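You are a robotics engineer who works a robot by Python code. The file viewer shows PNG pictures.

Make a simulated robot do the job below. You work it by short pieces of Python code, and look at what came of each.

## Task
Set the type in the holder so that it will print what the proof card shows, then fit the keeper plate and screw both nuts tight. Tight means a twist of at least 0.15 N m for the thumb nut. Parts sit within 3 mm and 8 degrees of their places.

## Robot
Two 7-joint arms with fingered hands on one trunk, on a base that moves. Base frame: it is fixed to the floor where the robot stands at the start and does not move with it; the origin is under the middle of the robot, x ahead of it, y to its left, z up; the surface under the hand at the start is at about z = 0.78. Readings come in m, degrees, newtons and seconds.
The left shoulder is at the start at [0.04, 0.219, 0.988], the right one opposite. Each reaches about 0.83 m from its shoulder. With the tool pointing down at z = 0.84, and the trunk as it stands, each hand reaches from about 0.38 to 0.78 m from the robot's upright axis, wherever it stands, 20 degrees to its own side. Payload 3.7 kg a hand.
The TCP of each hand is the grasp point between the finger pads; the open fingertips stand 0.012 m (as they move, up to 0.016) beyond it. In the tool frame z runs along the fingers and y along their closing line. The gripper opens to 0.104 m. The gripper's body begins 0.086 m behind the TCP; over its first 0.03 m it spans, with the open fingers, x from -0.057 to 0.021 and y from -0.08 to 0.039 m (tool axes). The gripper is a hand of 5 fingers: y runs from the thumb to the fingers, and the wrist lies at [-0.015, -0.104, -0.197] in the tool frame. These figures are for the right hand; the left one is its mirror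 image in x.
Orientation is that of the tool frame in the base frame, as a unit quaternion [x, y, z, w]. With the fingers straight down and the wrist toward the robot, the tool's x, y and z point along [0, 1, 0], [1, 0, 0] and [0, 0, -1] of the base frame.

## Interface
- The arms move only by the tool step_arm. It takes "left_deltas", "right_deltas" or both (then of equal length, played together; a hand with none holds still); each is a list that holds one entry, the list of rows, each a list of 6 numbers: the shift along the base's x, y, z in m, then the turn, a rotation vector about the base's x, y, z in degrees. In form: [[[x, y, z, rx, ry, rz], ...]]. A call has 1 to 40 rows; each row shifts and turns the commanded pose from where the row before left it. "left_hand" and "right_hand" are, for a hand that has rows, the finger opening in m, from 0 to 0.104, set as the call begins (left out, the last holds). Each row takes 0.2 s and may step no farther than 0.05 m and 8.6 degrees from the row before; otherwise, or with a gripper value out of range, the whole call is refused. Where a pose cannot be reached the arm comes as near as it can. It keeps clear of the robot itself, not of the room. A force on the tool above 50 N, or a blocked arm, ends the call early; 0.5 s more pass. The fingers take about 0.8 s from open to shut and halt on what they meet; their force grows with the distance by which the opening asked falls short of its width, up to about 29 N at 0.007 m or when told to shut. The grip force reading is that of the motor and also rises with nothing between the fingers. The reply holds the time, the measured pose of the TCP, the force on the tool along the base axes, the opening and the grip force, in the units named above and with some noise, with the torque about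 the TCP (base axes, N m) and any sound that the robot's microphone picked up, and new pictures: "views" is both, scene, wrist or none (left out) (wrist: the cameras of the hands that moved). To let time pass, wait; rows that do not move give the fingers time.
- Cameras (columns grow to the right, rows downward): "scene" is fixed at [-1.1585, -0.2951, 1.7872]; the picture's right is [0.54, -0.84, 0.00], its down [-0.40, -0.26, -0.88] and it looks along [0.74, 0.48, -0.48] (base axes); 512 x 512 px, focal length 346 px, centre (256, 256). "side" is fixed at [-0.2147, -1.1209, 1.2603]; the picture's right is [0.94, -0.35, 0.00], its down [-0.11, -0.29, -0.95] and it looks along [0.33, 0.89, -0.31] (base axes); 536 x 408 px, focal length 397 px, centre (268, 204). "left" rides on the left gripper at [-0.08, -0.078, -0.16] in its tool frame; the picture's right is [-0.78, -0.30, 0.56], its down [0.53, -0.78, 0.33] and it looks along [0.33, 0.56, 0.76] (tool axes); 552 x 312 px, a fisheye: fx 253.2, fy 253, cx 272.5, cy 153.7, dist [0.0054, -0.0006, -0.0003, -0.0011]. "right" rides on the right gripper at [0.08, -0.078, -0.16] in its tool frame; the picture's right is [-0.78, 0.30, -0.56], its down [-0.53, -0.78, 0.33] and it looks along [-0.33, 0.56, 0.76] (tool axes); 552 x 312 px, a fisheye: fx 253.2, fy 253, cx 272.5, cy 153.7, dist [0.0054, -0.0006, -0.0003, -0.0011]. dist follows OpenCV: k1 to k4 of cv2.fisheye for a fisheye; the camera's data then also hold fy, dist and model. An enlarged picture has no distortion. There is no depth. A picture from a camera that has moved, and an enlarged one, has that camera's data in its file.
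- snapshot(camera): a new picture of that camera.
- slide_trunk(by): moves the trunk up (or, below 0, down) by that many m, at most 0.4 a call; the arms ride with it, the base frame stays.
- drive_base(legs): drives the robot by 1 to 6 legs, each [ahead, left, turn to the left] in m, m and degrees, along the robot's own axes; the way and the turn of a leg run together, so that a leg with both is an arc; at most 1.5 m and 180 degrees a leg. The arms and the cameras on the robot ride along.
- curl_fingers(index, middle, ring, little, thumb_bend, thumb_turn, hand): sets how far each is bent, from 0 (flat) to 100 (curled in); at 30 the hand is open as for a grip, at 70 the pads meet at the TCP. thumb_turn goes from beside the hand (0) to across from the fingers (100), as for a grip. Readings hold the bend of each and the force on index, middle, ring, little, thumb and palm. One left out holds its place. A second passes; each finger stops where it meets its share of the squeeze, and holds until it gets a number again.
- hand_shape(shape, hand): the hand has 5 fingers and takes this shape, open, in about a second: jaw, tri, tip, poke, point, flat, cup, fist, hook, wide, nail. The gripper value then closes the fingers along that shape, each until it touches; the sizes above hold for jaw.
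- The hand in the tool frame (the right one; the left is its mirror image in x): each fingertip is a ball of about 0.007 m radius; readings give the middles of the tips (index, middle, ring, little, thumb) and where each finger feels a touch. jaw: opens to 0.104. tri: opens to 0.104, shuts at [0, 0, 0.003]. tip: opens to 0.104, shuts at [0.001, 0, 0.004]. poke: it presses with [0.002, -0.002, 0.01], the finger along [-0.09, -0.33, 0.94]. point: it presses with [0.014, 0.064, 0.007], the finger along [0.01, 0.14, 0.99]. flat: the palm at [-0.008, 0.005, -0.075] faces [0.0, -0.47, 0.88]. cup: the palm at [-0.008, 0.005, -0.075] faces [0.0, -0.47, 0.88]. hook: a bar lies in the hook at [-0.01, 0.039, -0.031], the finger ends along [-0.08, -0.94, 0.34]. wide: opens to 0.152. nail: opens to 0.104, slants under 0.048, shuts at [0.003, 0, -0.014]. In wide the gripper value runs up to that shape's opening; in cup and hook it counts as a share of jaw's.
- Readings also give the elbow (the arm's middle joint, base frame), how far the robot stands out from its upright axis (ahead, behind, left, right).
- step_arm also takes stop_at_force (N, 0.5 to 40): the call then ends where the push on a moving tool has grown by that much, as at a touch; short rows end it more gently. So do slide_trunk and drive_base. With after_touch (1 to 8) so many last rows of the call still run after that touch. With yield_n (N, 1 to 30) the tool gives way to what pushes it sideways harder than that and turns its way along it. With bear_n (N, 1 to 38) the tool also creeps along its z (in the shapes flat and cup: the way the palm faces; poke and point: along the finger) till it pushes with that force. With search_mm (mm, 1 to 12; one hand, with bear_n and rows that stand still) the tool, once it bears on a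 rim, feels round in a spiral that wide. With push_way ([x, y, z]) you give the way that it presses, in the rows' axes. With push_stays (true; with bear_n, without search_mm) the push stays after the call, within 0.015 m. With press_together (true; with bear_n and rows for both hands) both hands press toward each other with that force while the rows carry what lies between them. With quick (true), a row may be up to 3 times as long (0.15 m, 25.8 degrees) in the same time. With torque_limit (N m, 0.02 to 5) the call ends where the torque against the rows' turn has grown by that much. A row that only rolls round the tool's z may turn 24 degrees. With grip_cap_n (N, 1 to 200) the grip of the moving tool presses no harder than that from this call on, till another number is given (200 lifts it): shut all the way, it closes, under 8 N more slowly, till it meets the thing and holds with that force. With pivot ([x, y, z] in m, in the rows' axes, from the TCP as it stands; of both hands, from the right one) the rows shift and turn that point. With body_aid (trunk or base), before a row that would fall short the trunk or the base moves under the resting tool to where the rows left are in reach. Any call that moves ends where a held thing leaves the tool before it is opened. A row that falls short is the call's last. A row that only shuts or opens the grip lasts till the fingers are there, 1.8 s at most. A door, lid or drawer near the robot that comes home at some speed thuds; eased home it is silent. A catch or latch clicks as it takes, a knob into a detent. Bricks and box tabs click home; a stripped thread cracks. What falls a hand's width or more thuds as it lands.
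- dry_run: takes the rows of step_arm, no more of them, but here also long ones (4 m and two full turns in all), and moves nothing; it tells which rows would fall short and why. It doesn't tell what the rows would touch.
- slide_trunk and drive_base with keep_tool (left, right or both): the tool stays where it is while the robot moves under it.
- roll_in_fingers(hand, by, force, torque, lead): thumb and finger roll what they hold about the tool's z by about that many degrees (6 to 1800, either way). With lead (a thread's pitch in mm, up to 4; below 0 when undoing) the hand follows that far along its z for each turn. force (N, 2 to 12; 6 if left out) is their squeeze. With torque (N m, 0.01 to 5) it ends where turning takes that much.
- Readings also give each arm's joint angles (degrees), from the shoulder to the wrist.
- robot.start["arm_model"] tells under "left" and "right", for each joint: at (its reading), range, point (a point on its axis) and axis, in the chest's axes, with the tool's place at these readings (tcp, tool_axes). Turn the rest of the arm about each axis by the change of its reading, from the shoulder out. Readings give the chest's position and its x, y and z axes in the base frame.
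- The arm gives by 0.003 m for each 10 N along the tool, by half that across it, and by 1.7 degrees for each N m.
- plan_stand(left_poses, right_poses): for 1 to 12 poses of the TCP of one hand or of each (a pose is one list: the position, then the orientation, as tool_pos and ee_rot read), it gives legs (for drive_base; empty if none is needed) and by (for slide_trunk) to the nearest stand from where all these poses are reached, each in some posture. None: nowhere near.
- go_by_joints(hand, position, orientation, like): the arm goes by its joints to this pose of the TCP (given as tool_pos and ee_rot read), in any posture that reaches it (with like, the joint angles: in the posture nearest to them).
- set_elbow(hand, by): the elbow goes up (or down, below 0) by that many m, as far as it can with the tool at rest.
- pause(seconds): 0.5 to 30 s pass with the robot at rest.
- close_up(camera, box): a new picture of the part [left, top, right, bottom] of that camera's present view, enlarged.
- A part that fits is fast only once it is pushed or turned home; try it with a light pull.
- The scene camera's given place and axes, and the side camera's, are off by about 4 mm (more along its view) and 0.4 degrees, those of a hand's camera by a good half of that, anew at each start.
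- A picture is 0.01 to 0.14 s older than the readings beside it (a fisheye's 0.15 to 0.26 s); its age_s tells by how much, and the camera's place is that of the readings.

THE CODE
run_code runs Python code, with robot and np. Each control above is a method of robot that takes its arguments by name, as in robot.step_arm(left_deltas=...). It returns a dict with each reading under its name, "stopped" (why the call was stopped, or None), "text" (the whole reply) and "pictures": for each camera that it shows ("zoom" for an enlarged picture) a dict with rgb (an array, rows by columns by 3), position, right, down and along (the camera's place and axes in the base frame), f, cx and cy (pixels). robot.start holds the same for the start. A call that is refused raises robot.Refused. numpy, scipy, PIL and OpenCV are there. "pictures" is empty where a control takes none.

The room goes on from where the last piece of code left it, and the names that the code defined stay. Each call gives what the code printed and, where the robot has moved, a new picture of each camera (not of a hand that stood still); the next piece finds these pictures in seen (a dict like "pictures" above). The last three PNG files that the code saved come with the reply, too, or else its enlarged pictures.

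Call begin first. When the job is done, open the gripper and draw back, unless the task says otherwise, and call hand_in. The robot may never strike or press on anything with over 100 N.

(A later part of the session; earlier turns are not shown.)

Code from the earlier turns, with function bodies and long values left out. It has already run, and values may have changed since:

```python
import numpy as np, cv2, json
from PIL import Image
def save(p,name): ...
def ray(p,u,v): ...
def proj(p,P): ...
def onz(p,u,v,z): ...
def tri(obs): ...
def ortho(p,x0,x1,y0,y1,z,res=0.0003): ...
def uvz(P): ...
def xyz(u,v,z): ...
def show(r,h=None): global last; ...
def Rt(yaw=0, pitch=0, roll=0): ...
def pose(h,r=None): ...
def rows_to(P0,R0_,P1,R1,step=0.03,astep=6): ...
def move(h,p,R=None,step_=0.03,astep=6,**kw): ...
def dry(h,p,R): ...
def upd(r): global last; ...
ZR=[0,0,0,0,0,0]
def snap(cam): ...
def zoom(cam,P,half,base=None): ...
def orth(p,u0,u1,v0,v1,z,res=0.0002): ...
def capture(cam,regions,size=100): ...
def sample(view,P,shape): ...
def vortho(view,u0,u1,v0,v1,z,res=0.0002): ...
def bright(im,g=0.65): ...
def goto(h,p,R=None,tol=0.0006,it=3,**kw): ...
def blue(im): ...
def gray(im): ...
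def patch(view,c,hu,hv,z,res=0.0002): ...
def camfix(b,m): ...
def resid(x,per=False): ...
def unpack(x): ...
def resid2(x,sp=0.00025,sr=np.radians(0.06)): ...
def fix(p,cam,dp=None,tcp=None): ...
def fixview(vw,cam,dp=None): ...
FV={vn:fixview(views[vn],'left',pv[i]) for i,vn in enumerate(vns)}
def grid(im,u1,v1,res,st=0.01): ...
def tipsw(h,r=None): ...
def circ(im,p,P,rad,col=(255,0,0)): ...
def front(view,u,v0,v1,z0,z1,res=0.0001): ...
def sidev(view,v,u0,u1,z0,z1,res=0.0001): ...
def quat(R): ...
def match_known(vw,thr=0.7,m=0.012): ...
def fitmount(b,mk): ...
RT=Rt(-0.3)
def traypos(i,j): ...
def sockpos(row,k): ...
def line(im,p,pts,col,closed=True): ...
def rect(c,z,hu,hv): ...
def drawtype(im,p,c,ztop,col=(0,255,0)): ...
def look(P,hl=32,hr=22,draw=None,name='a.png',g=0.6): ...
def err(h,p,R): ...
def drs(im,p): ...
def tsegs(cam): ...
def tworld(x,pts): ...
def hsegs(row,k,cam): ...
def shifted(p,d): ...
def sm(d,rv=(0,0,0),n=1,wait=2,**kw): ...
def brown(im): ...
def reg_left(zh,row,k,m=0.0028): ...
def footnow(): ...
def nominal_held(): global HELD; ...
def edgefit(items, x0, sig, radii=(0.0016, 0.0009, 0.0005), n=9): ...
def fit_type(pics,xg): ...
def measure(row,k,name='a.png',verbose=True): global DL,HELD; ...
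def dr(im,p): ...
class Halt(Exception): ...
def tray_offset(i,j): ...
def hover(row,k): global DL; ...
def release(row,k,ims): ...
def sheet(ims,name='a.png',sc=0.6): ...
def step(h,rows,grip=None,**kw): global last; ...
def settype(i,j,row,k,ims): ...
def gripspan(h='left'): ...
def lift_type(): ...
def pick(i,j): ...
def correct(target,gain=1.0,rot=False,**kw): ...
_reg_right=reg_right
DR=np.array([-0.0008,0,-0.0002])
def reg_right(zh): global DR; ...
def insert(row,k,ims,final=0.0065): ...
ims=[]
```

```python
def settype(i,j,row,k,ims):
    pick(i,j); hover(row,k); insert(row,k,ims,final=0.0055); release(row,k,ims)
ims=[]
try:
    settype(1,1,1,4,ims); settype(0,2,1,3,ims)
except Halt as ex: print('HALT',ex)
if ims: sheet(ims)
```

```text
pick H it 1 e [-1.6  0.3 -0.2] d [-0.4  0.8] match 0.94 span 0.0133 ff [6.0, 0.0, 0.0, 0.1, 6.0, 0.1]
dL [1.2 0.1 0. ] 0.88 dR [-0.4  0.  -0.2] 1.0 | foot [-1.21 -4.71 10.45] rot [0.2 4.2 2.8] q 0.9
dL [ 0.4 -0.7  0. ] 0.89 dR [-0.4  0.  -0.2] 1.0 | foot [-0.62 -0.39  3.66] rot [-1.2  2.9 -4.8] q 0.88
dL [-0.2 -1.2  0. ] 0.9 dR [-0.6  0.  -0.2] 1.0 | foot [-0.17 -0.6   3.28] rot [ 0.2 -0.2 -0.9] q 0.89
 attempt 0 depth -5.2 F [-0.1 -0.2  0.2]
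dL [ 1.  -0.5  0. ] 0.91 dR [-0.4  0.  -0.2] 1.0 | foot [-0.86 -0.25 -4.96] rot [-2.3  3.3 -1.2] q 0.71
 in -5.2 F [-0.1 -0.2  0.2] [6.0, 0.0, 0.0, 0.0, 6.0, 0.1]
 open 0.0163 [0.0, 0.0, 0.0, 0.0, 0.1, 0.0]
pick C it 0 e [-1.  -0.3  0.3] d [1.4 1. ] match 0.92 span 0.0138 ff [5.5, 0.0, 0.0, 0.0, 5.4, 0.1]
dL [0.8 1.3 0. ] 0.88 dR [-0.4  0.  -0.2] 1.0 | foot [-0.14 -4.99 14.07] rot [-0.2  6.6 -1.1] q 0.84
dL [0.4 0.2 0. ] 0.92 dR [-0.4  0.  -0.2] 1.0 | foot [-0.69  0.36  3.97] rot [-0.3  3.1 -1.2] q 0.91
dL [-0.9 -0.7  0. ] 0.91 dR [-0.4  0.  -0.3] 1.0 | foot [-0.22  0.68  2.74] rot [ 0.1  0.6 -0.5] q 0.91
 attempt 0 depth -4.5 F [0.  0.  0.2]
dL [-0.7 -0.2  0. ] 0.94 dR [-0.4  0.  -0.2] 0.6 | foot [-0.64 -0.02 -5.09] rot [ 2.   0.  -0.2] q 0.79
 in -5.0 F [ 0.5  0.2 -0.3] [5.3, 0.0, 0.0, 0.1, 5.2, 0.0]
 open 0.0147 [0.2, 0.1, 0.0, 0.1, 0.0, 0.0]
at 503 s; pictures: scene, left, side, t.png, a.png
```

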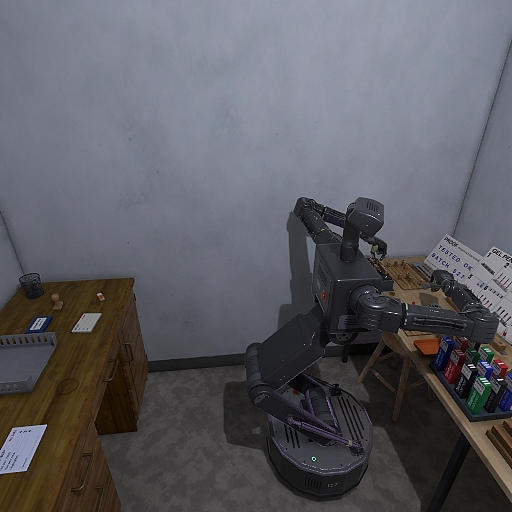

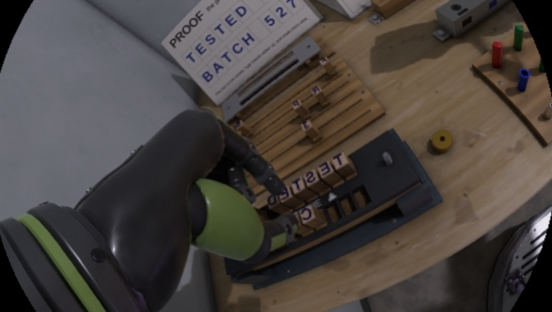

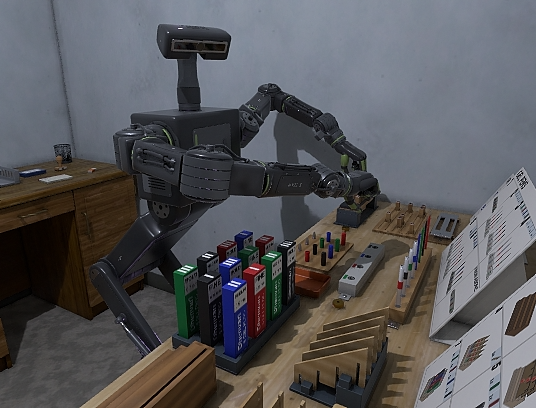

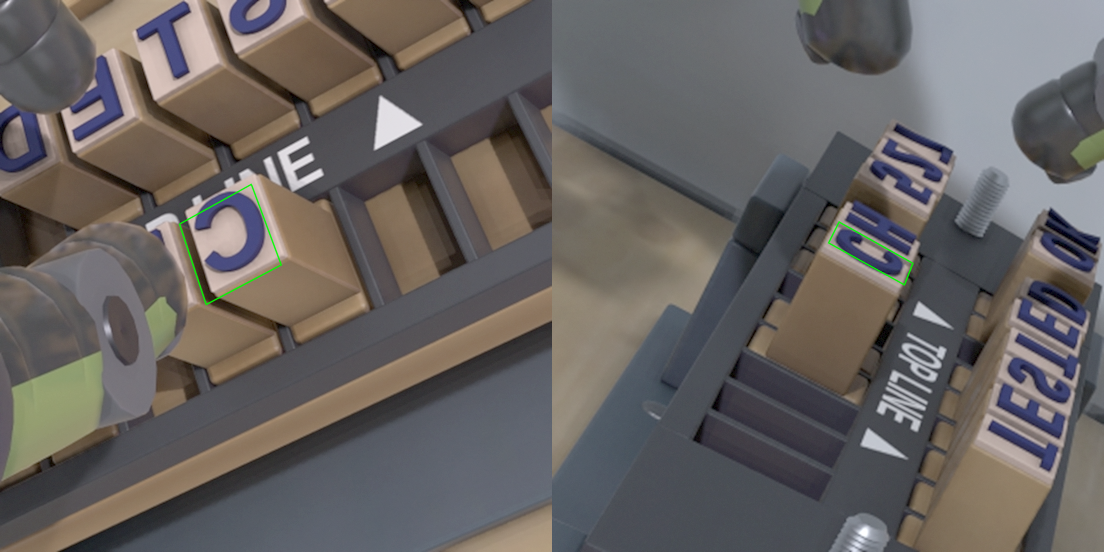

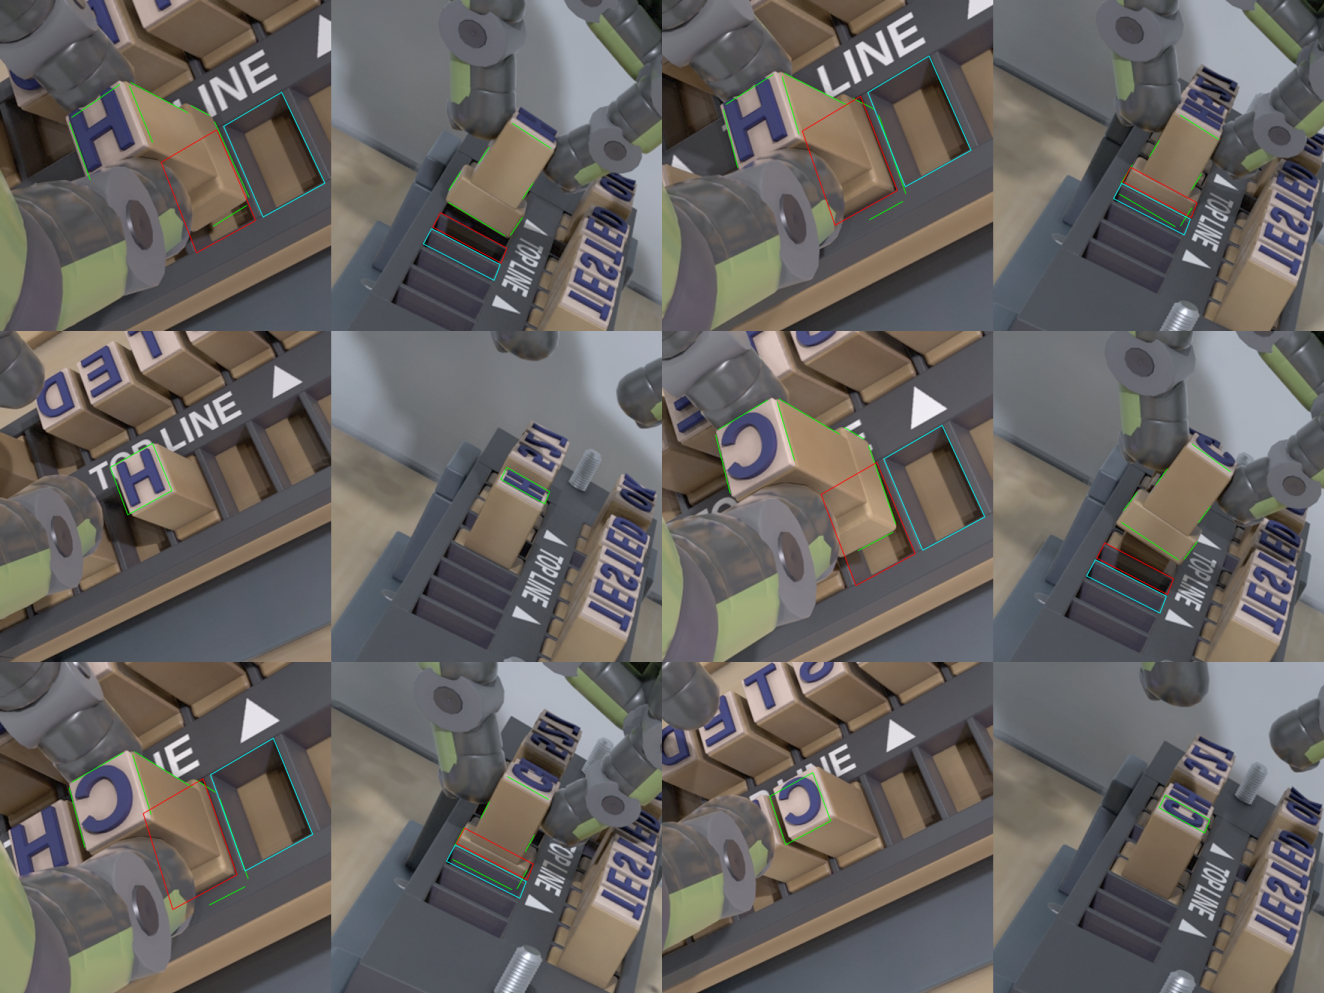

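```python
ims=[]
try:
    r=move('left',(0.451,0.51,0.91),RT); print(r['stands out'])
    r=move('left',(0.451,0.537,0.90),RT,step_=0.01); print(r['stands out'])
    if r['stands out'][2]>0.625: raise Halt('wall')
    settype(2,0,1,2,ims); settype(0,0,1,1,ims)
except Halt as ex: print('HALT',ex)
if ims: sheet(ims)
```

```text
[0.546, 0.387, 0.598, 0.385]
[0.547, 0.387, 0.615, 0.385]
pick T it 4 e [-0.8  0.5  0.3] d [ 0.4 -0.2] match 0.95 span 0.0115 ff [5.1, 0.0, 0.0, 0.0, 5.0, 0.0]
dL [ 1.3 -0.6  0. ] 0.87 dR [-0.2  0.  -0.2] 1.0 | foot [-0.57 -4.   12.36] rot [-0.1  3.3 -1.5] q 0.85
dL [1.9 0.2 0. ] 0.87 dR [-0.5  0.  -0.2] 0.8 | foot [-0.58 -0.53  3.9 ] rot [-0.6  1.5 -1. ] q 0.82
 attempt 0 depth -5.7 F [ 0.  -0.1 -0.2]
dL [ 0.9 -0.6  0. ] 0.92 dR [-0.6  0.  -0.2] 0.6 | foot [ 0.29  0.89 -2.08] rot [ 2.7  0.8 -1.2] q 0.84
 in -5.7 F [ 0.  -0.1 -0.2] [5.0, 0.0, 0.0, 0.1, 5.0, 0.0]
HALT not deep enough
at 530 s; pictures: scene, left, side, a.png
```

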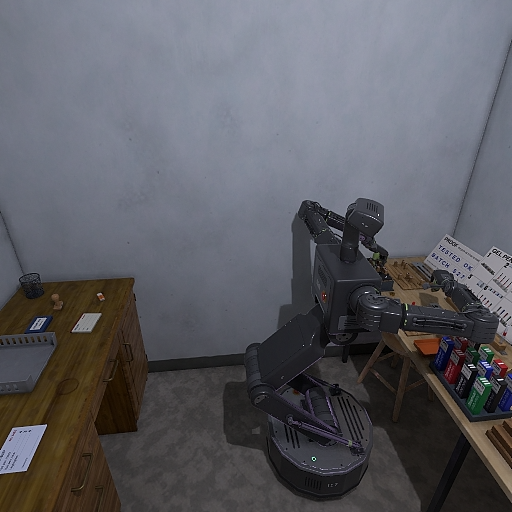

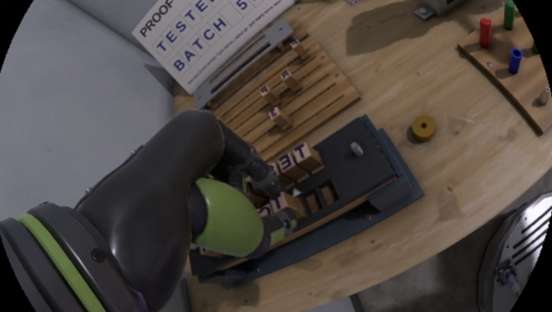

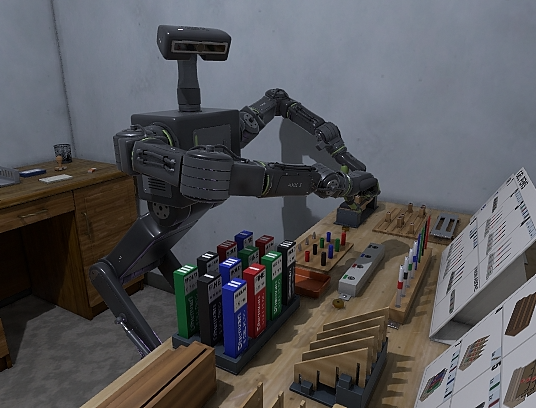

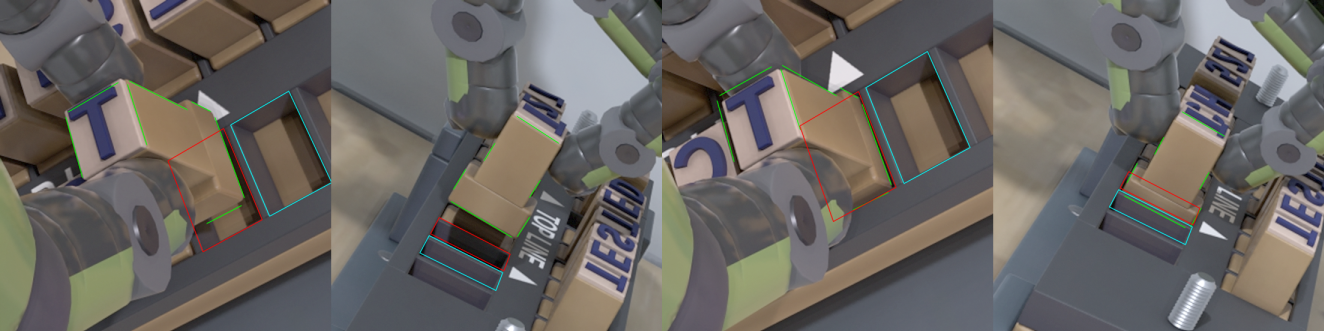

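```python
ims=[]
try:
    r=sm((0,0,-0.0015),n=3,wait=0,stop_at_force=2.5); upd(robot.pause(seconds=0.5))
    look(xyz(*sockpos(1,2),0.858),hl=34,hr=18,name='t.png'); ims.append(np.array(Image.open('t.png')))
    release(1,2,ims); settype(0,0,1,1,ims)
except Halt as ex: print('HALT',ex)
if ims: sheet(ims)
```

```text
open 0.0144 [0.1, 0.0, 0.0, 0.0, 0.0, 0.1]
pick A it 2 e [ 1.  -1.  -0.7] d [ 0.6 -0.8] match 0.93 span 0.0136 ff [4.9, 0.0, 0.0, 0.1, 4.9, 0.1]
dL [0.2 0.6 0. ] 0.86 dR [-0.4  0.  -0.2] 0.8 | foot [-2.55 -4.68 11.53] rot [-0.8  2.5 -2.3] q 0.83
dL [ 0.6 -0.2  0. ] 0.78 dR [-0.2  0.  -0.2] 0.4 | foot [1.13 0.85 3.46] rot [ 0.  -0.3 -0.6] q 0.7
dL [0.3 0.  0. ] 0.75 dR [-0.1  0.  -0.2] 0.4 | foot [1.07 0.14 2.9 ] rot [ 0.1 -0.2  0.2] q 0.84
 attempt 0 depth -3.5 F [ 0.1 -0.1 -0.1]
dL [0.5 0.3 0. ] 0.74 dR [-0.1  0.  -0.2] 0.2 | foot [-1.06 -0.15 -6.51] rot [ 0.2  1.9 -1.2] q 0.62
 in -6.9 F [-0.3  0.1  0.3] [5.4, 0.1, 0.1, 0.1, 5.2, 0.0]
 open 0.0161 [0.1, 0.0, 0.1, 0.0, 0.1, 0.1]
at 566 s; pictures: scene, left, side, t.png, a.png
```

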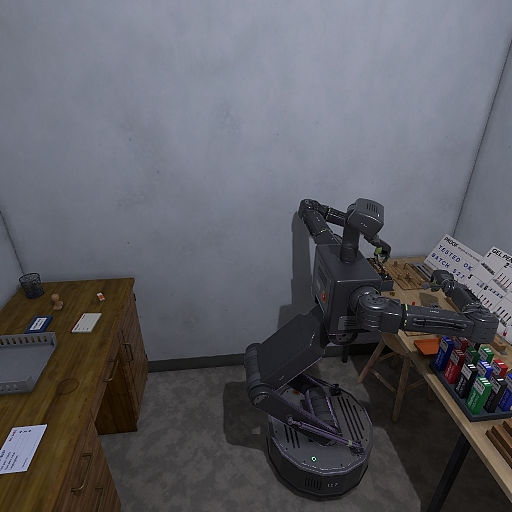

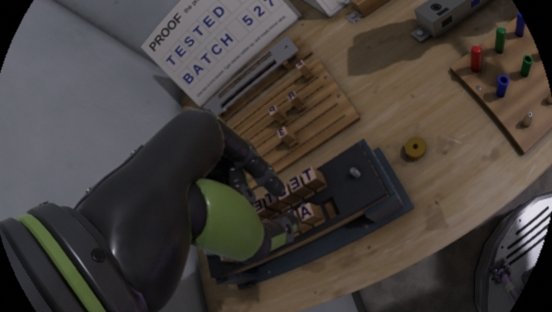

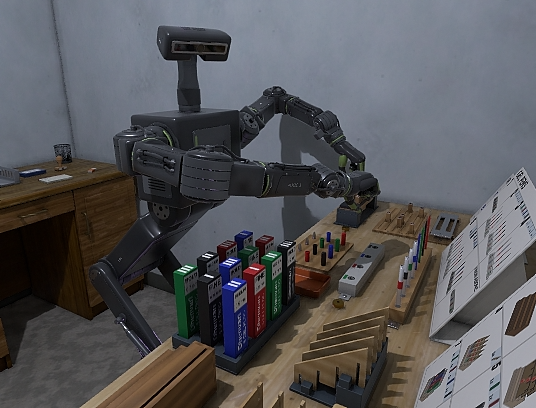

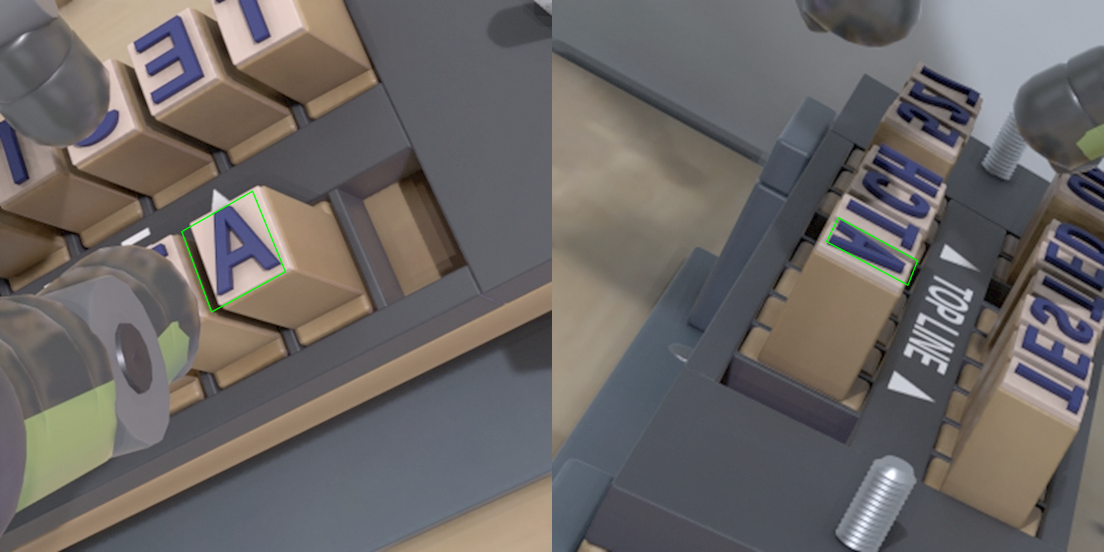

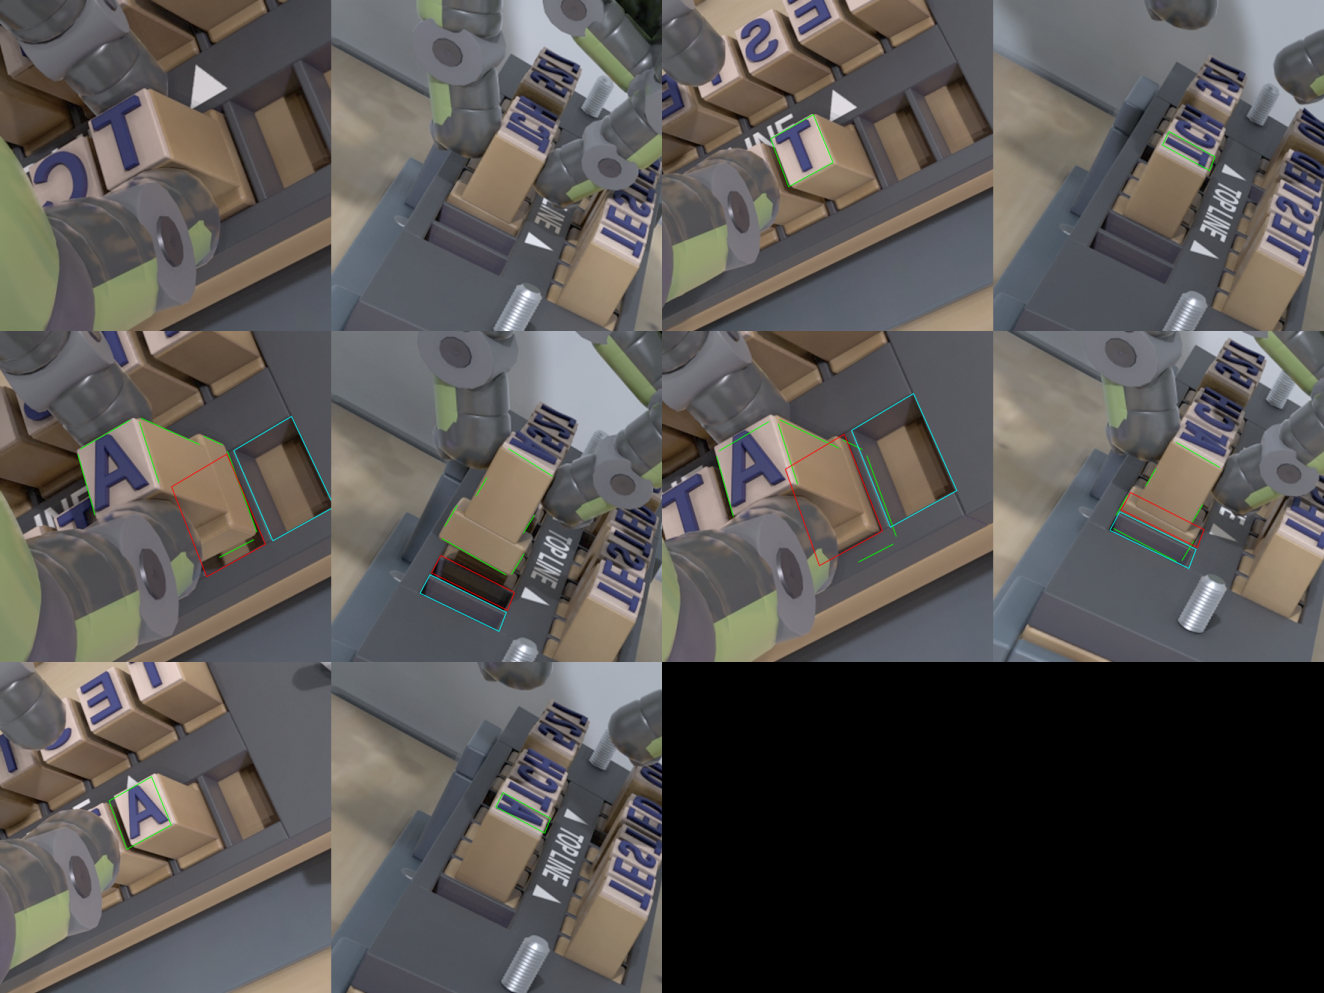

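```python
ims=[]
try:
    pick(0,1); hover(1,0); x,q,im,_=measure(1,0,name=None); ims.append(im)
    correct(np.r_[sockpos(1,0),0.8459+0.004],rot=True,stop_at_force=2.5); upd(robot.pause(seconds=0.5))
    x,q,im,_=measure(1,0,name=None); ims.append(im)
except Halt as ex: print('HALT',ex)
if ims: Image.fromarray(np.vstack(ims)).save('a.png')
```

```text
pick B it 0 e [-0.5  0.3  0.6] d [0.  1.4] match 0.92 span 0.0121 ff [5.5, 0.0, 0.1, 0.0, 5.5, 0.1]
dL [0.2 0.4 0. ] 0.89 dR [-0.4  0.  -0.2] 0.6 | foot [-4.4  -4.46 12.81] rot [-0.9  4.4 -1.2] q 0.93
dL [1.5 0.  0. ] 0.78 dR [-0.3  0.  -0.2] 0.4 | foot [ 0.43 -1.59  3.56] rot [-0.2  1.4 -1. ] q 0.87
at 583 s; pictures: scene, left, side, a.png
```

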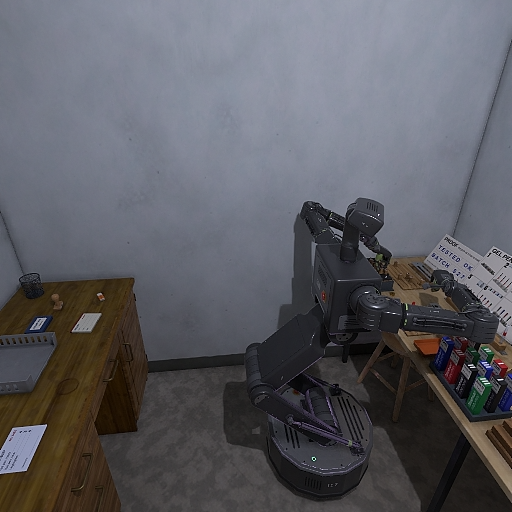

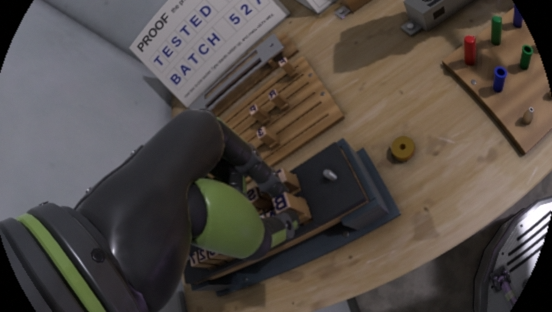

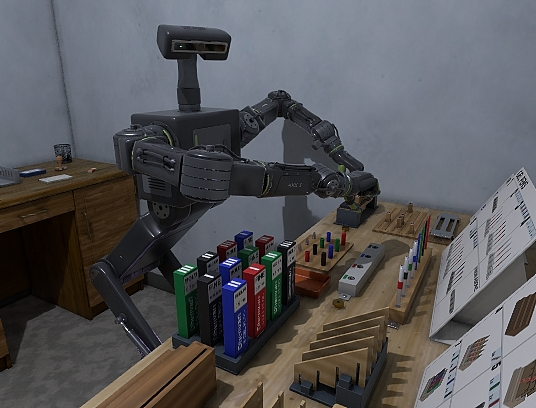

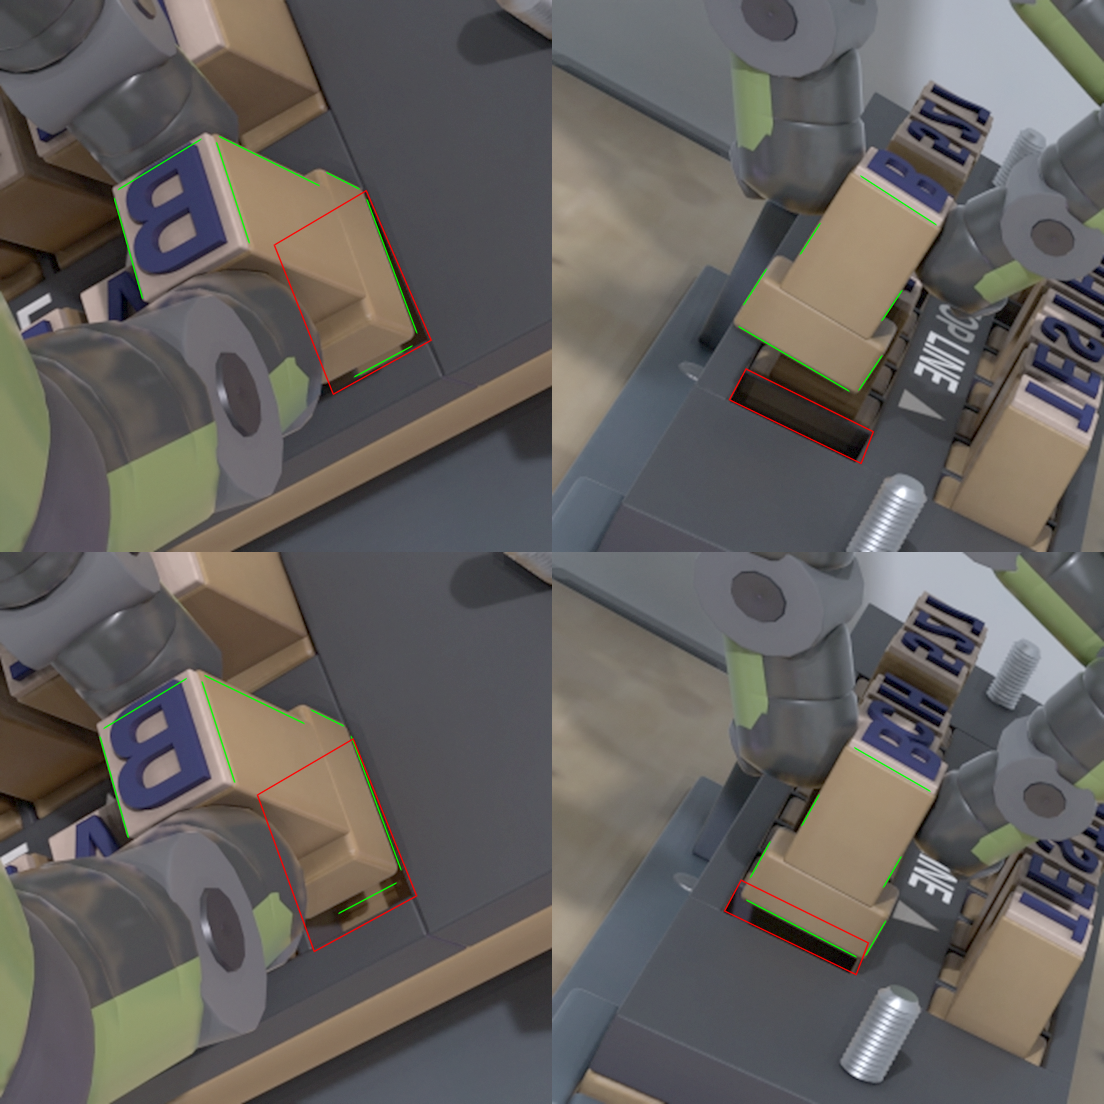

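```python
ims=[]
try:
    insert(1,0,ims,final=0.006); release(1,0,ims)
    move('left',(0.33,0.40,0.95),RT); move('left',(0.40,0.50,0.95),RT); upd(robot.pause(seconds=0.8))
    vw=fixview(capture('left',[(0.29,0.38,0.31,0.56,0.86)]),'left'); VSET=vw
    im=bright(vortho(vw,0.29,0.375,0.30,0.57,0.8695)); Image.fromarray(np.vstack([im,im[:,::-1]])).save('b.png')
except Halt as ex: print('HALT',ex)
if ims: sheet(ims)
```

```text
dL [1.5 0.  0. ] 0.8 dR [-0.3  0.  -0.2] 0.4 | foot [ 0.37 -1.66  3.47] rot [-0.6  1.6 -0.6] q 0.87
dL [0.2 0.7 0. ] 0.72 dR [-0.4  0.  -0.2] 0.4 | foot [ 0.44 -0.13  2.9 ] rot [-0.4  0.8 -1.3] q 0.88
 attempt 0 depth -4.0 F [ 0.1 -0.1  0.2]
dL [0.6 0.5 0. ] 0.77 dR [-0.4  0.  -0.2] 0.2 | foot [-0.23  0.46 -6.23] rot [-0.4  1.3 -0.8] q 0.69
 in -5.6 F [ 0.2 -0.1  0.1] [5.5, 0.0, 0.0, 0.0, 5.6, 0.0]
 open 0.0172 [0.3, 0.1, 0.1, 0.1, 0.0, 0.1]
at 597 s; pictures: scene, left, side, t.png, b.png, a.png
```

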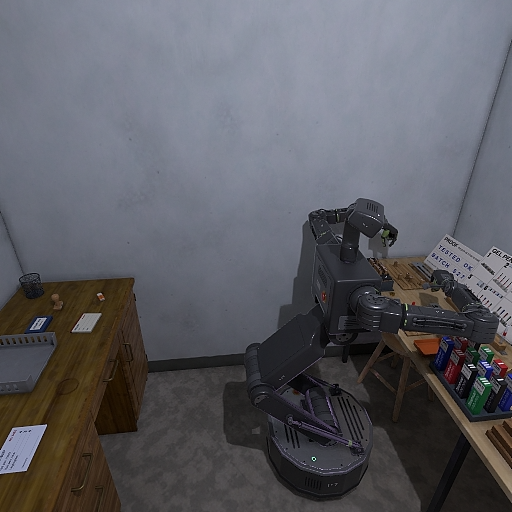

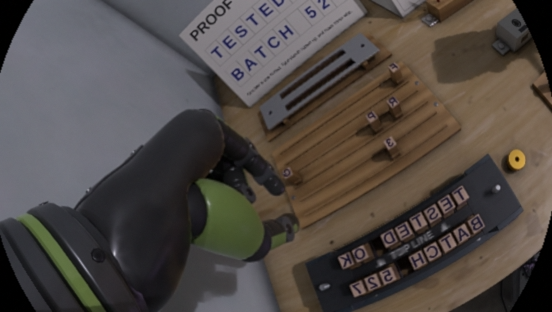

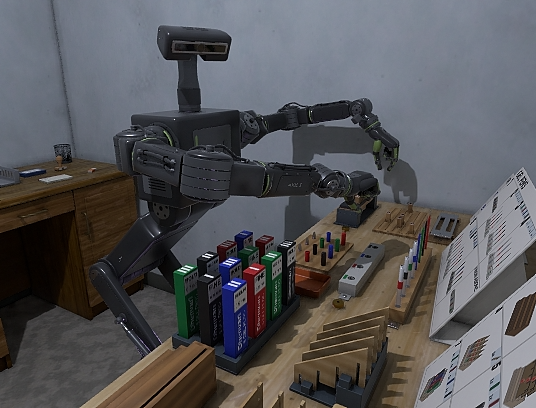

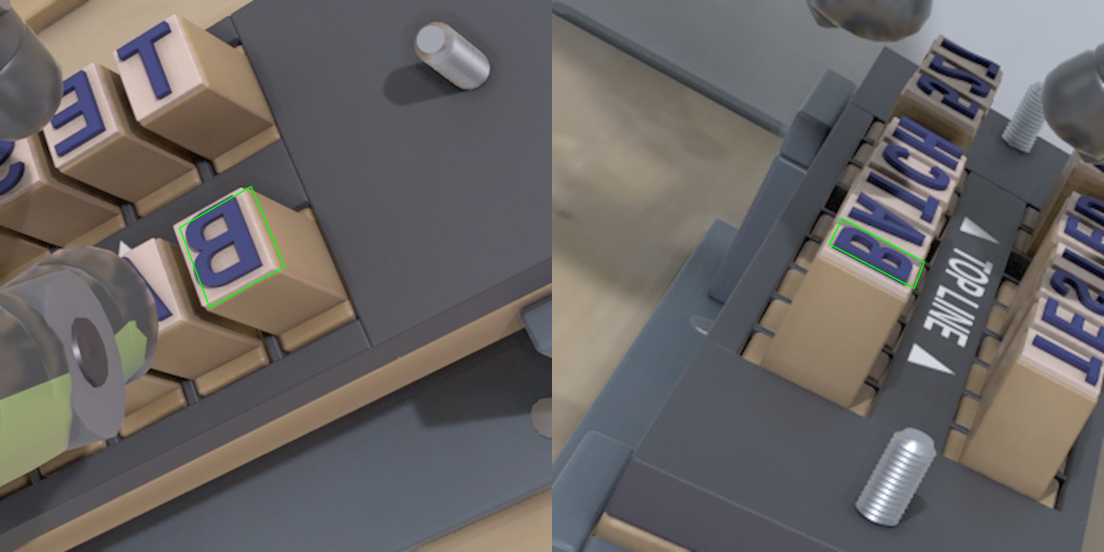

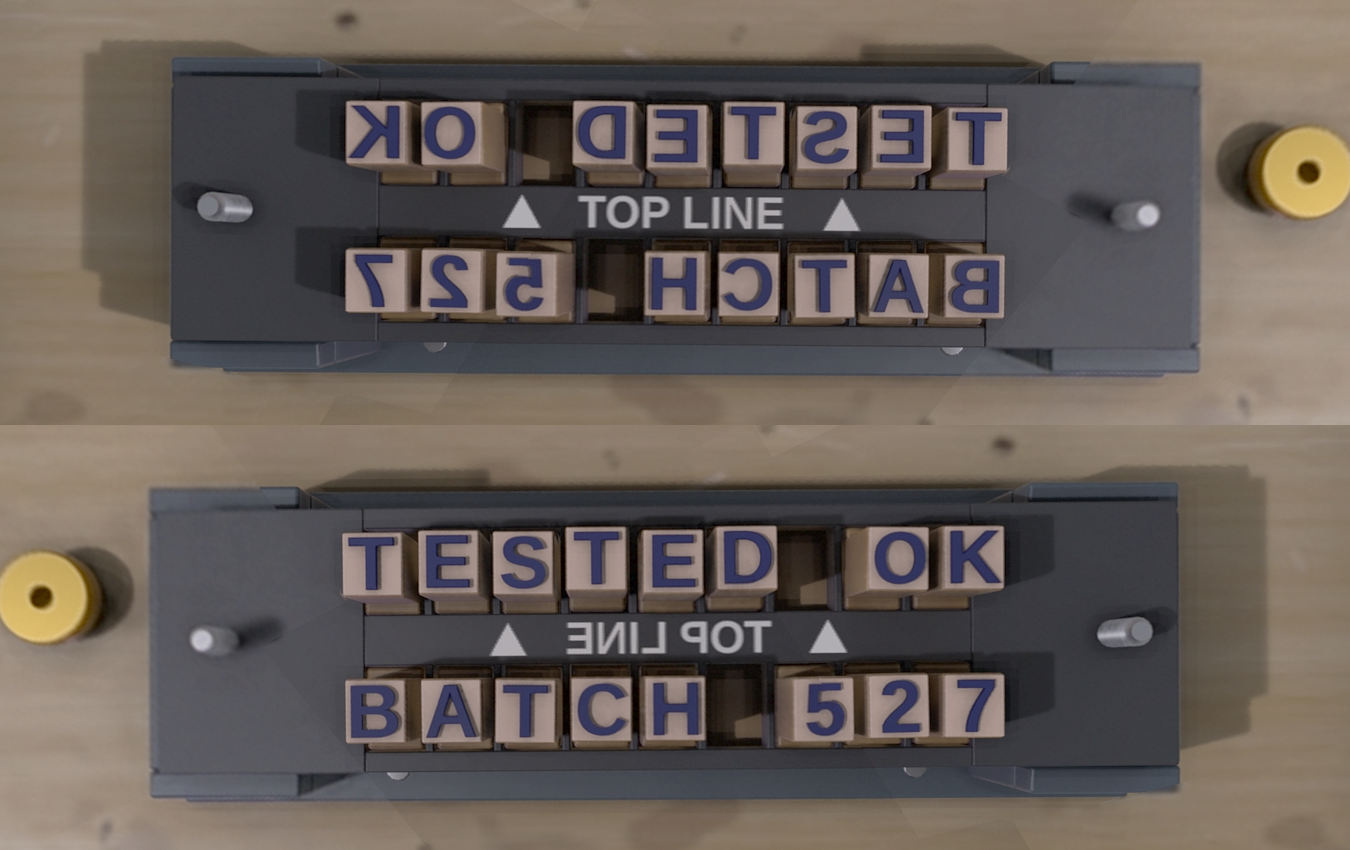

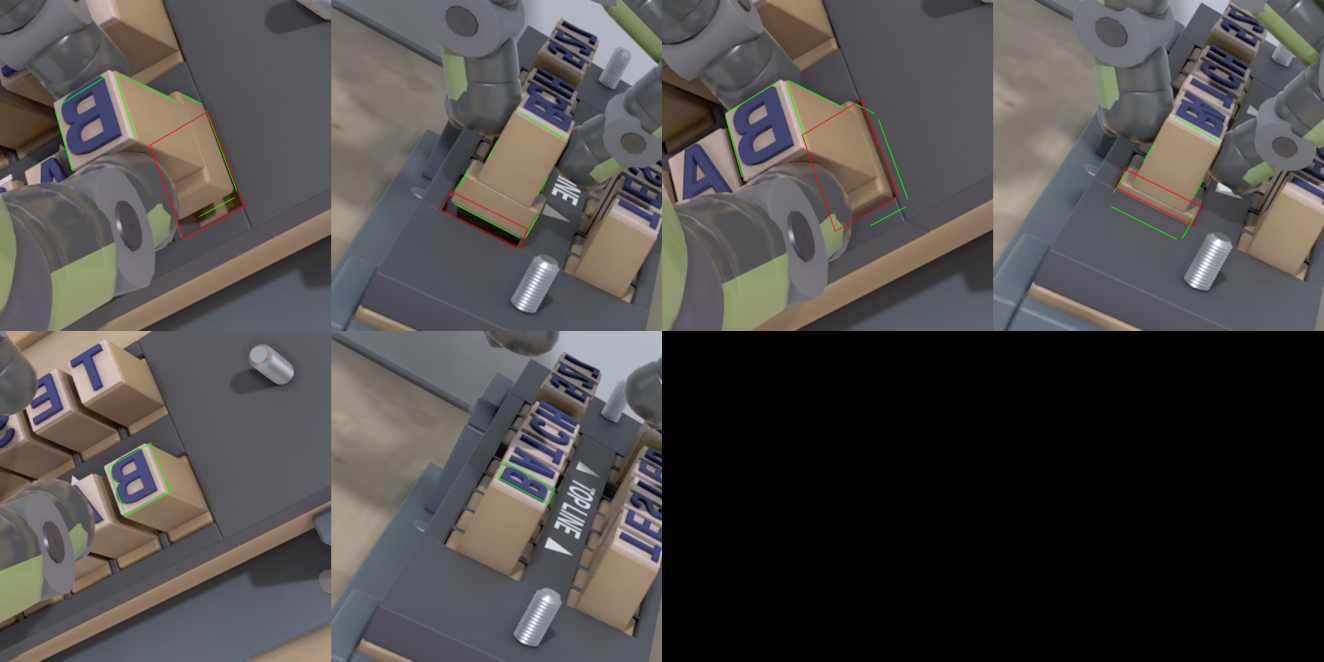

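```python
def sweep(va,vb,c,hu,hv,zs,f=gray):
    sc_=[]
    for z in zs:
        a=f(patch(va,c,hu,hv,z)); b=f(patch(vb,c,hu,hv,z)); a=a-a.mean(); b=b-b.mean(); sc_.append((a*b).sum()/np.sqrt((a*a).sum()*(b*b).sum()))
    return zs[int(np.argmax(sc_))],max(sc_)
zs=np.arange(0.79,0.825,0.0005)
for c in[(0.615,0.335),(0.615,0.525),(0.615,0.37)]:
    print(c,[sweep(FV['D'],FV[k],c,0.02,0.015,zs) for k in 'CFI'])
zp=0.805
Image.fromarray(np.vstack([grid(bright(vortho(FV[k],0.565,0.665,0.29,0.57,zp)),0.665,0.57,0.0002,0.02) for k in 'DC'])).save('a.png')
z=fix(zoom('right',xyz(0.615,0.40,0.80),30),'right'); Image.fromarray(cv2.resize(bright(z['rgb']),None,fx=1.5,fy=1.5)).save('b.png')
```

```text
(0.615, 0.335) [(np.float64(0.8009999999999988), np.float32(0.91087323)), (np.float64(0.8004999999999989), np.float32(0.9584368)), (np.float64(0.8004999999999989), np.float32(0.780997))]
(0.615, 0.525) [(np.float64(0.8009999999999988), np.float32(0.93622404)), (np.float64(0.7999999999999989), np.float32(0.96912706)), (np.float64(0.8009999999999988), np.float32(0.92809874))]
(0.615, 0.37) [(np.float64(0.8014999999999988), np.float32(0.93678695)), (np.float64(0.8009999999999988), np.float32(0.96214294)), (np.float64(0.8009999999999988), np.float32(0.9253031))]
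at 597 s; pictures: a.png, b.png
```

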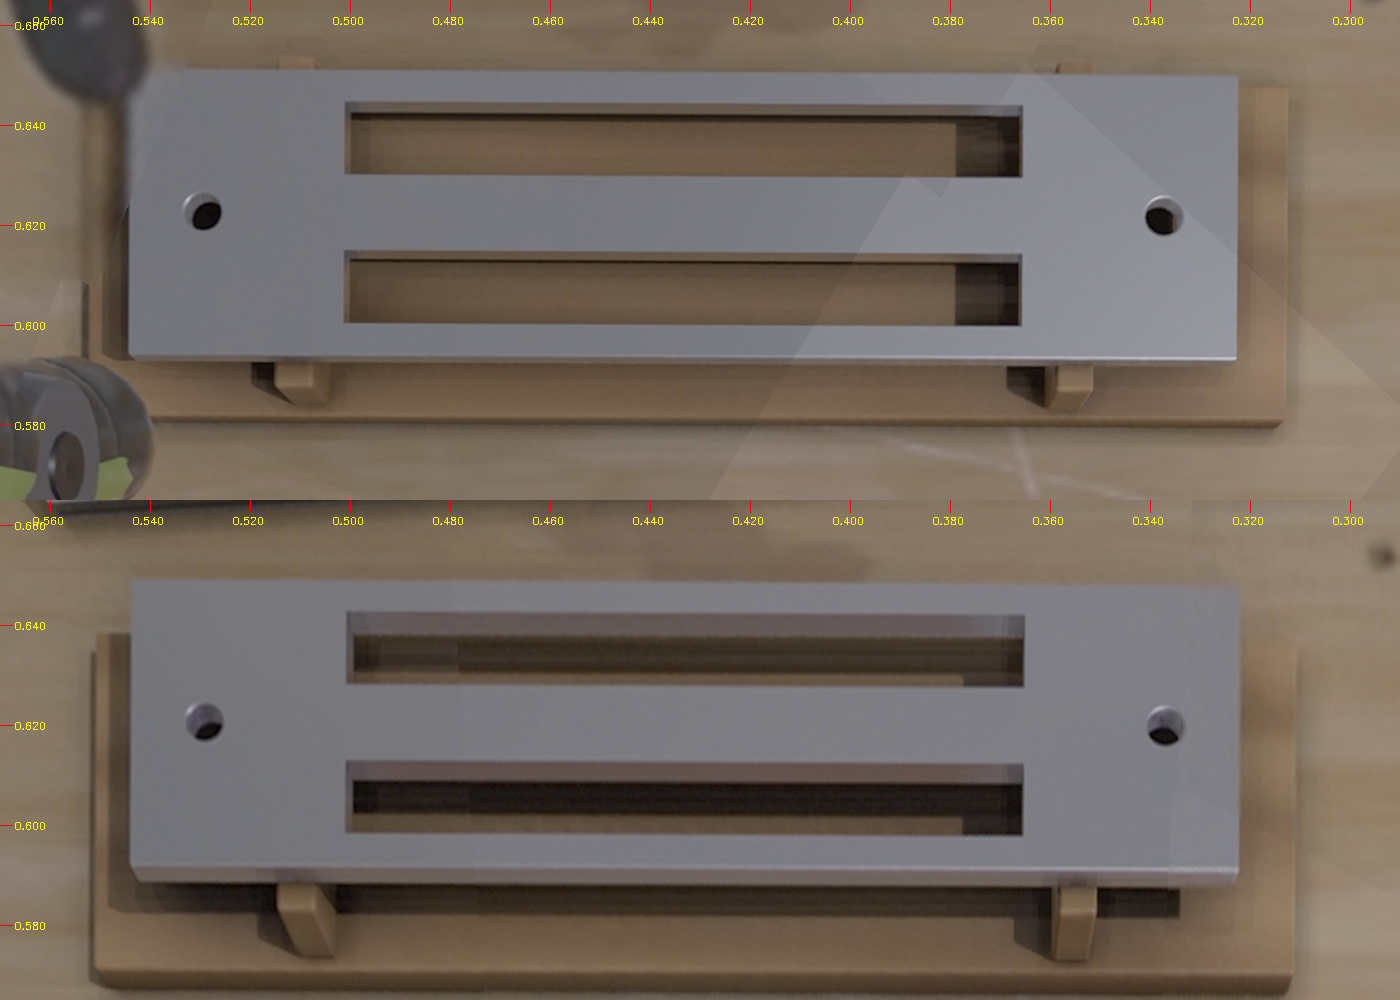

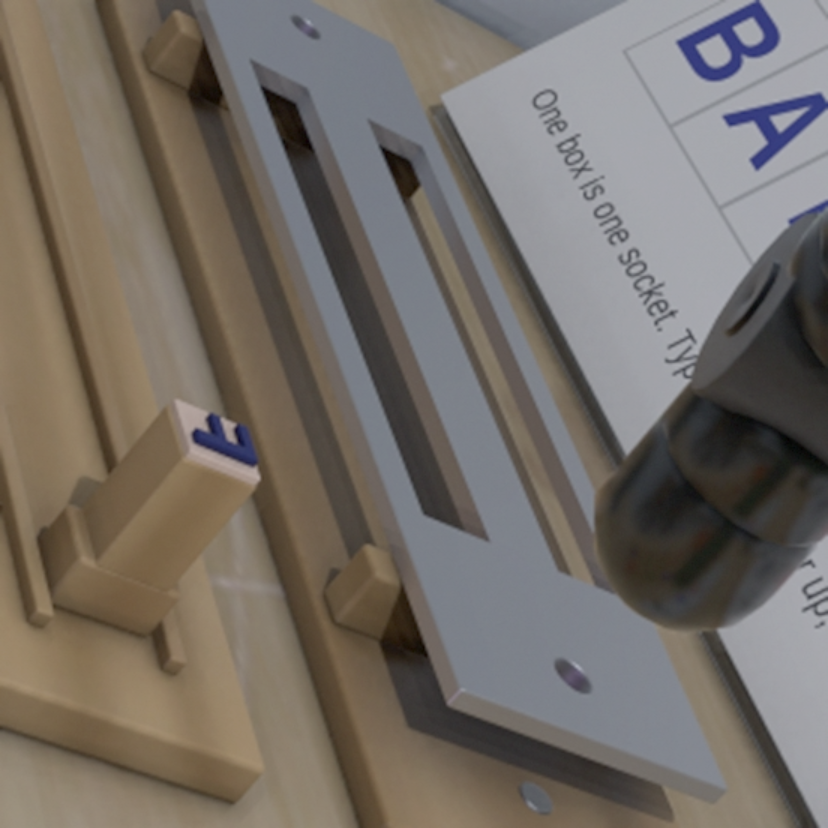

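```python
PC=np.array([0.6238,0.4336])
move('left',(0.52,0.434,0.93),RT)
r=upd(robot.hand_shape(shape='tri',hand='left')); r=step('left',[ZR]*3,grip=0.074); print(r['left_fingertips'],r['left_gripper_width'])
move('left',(PC[0],PC[1],0.88),RT,stop_at_force=5)
r=move('left',(PC[0],PC[1],0.822),RT,step_=0.01,stop_at_force=4); r=upd(robot.pause(seconds=0.6)); show(r,'left')
def plate_outline(x):
    L=[rect((0,0),0,0.029,0.1124)]
    out=[[(a*0.029,b*0.1124,0) for a,b in((1,1),(1,-1),(-1,-1),(-1,1))]]
    for cu in(0.015,-0.015): out.append([(cu+a*0.00735,b*0.0686,0) for a,b in((1,1),(1,-1),(-1,-1),(-1,1))])
    t=np.linspace(0,2*np.pi,24)
    for cv in(0.0975,-0.0975): out.append([(0.0038*np.cos(a),cv+0.0038*np.sin(a),0) for a in t])
    return [tworld(x,np.array(o)) for o in out]
xp=np.r_[PC,0.8012,0,0,np.radians(-0.3)]
def drp(im,p):
    for o in plate_outline(xp): line(im,p,o,(0,255,0))
    for i in(0,1,4): circ(im,p,tipsw('left')[i],0.007)
ps=look(xyz(*PC,0.805),hl=75,hr=32,draw=drp)
```

```text
[[-0.0088, 0.0434, 0.004], [0.0092, 0.0442, 0.0043], [0.0248, -0.0062, -0.0567], [0.0373, -0.0088, -0.0621], [0.0002, -0.044, 0.0026]] 0.0754
t 609.4 stopped None
left uvz [0.625  0.4336 0.8252] q [0.94, 0.34, -0.003, 0.001] F [ 0.6771 -0.4376 -0.3   ] w 0.0755 g 0.0 elbow [0.231  0.3944 0.9936] J [65.7, 37.9, -36.4, 41.2, 54.4, -61.2, -8.8]
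at 609 s; pictures: scene, left, side, a.png
```

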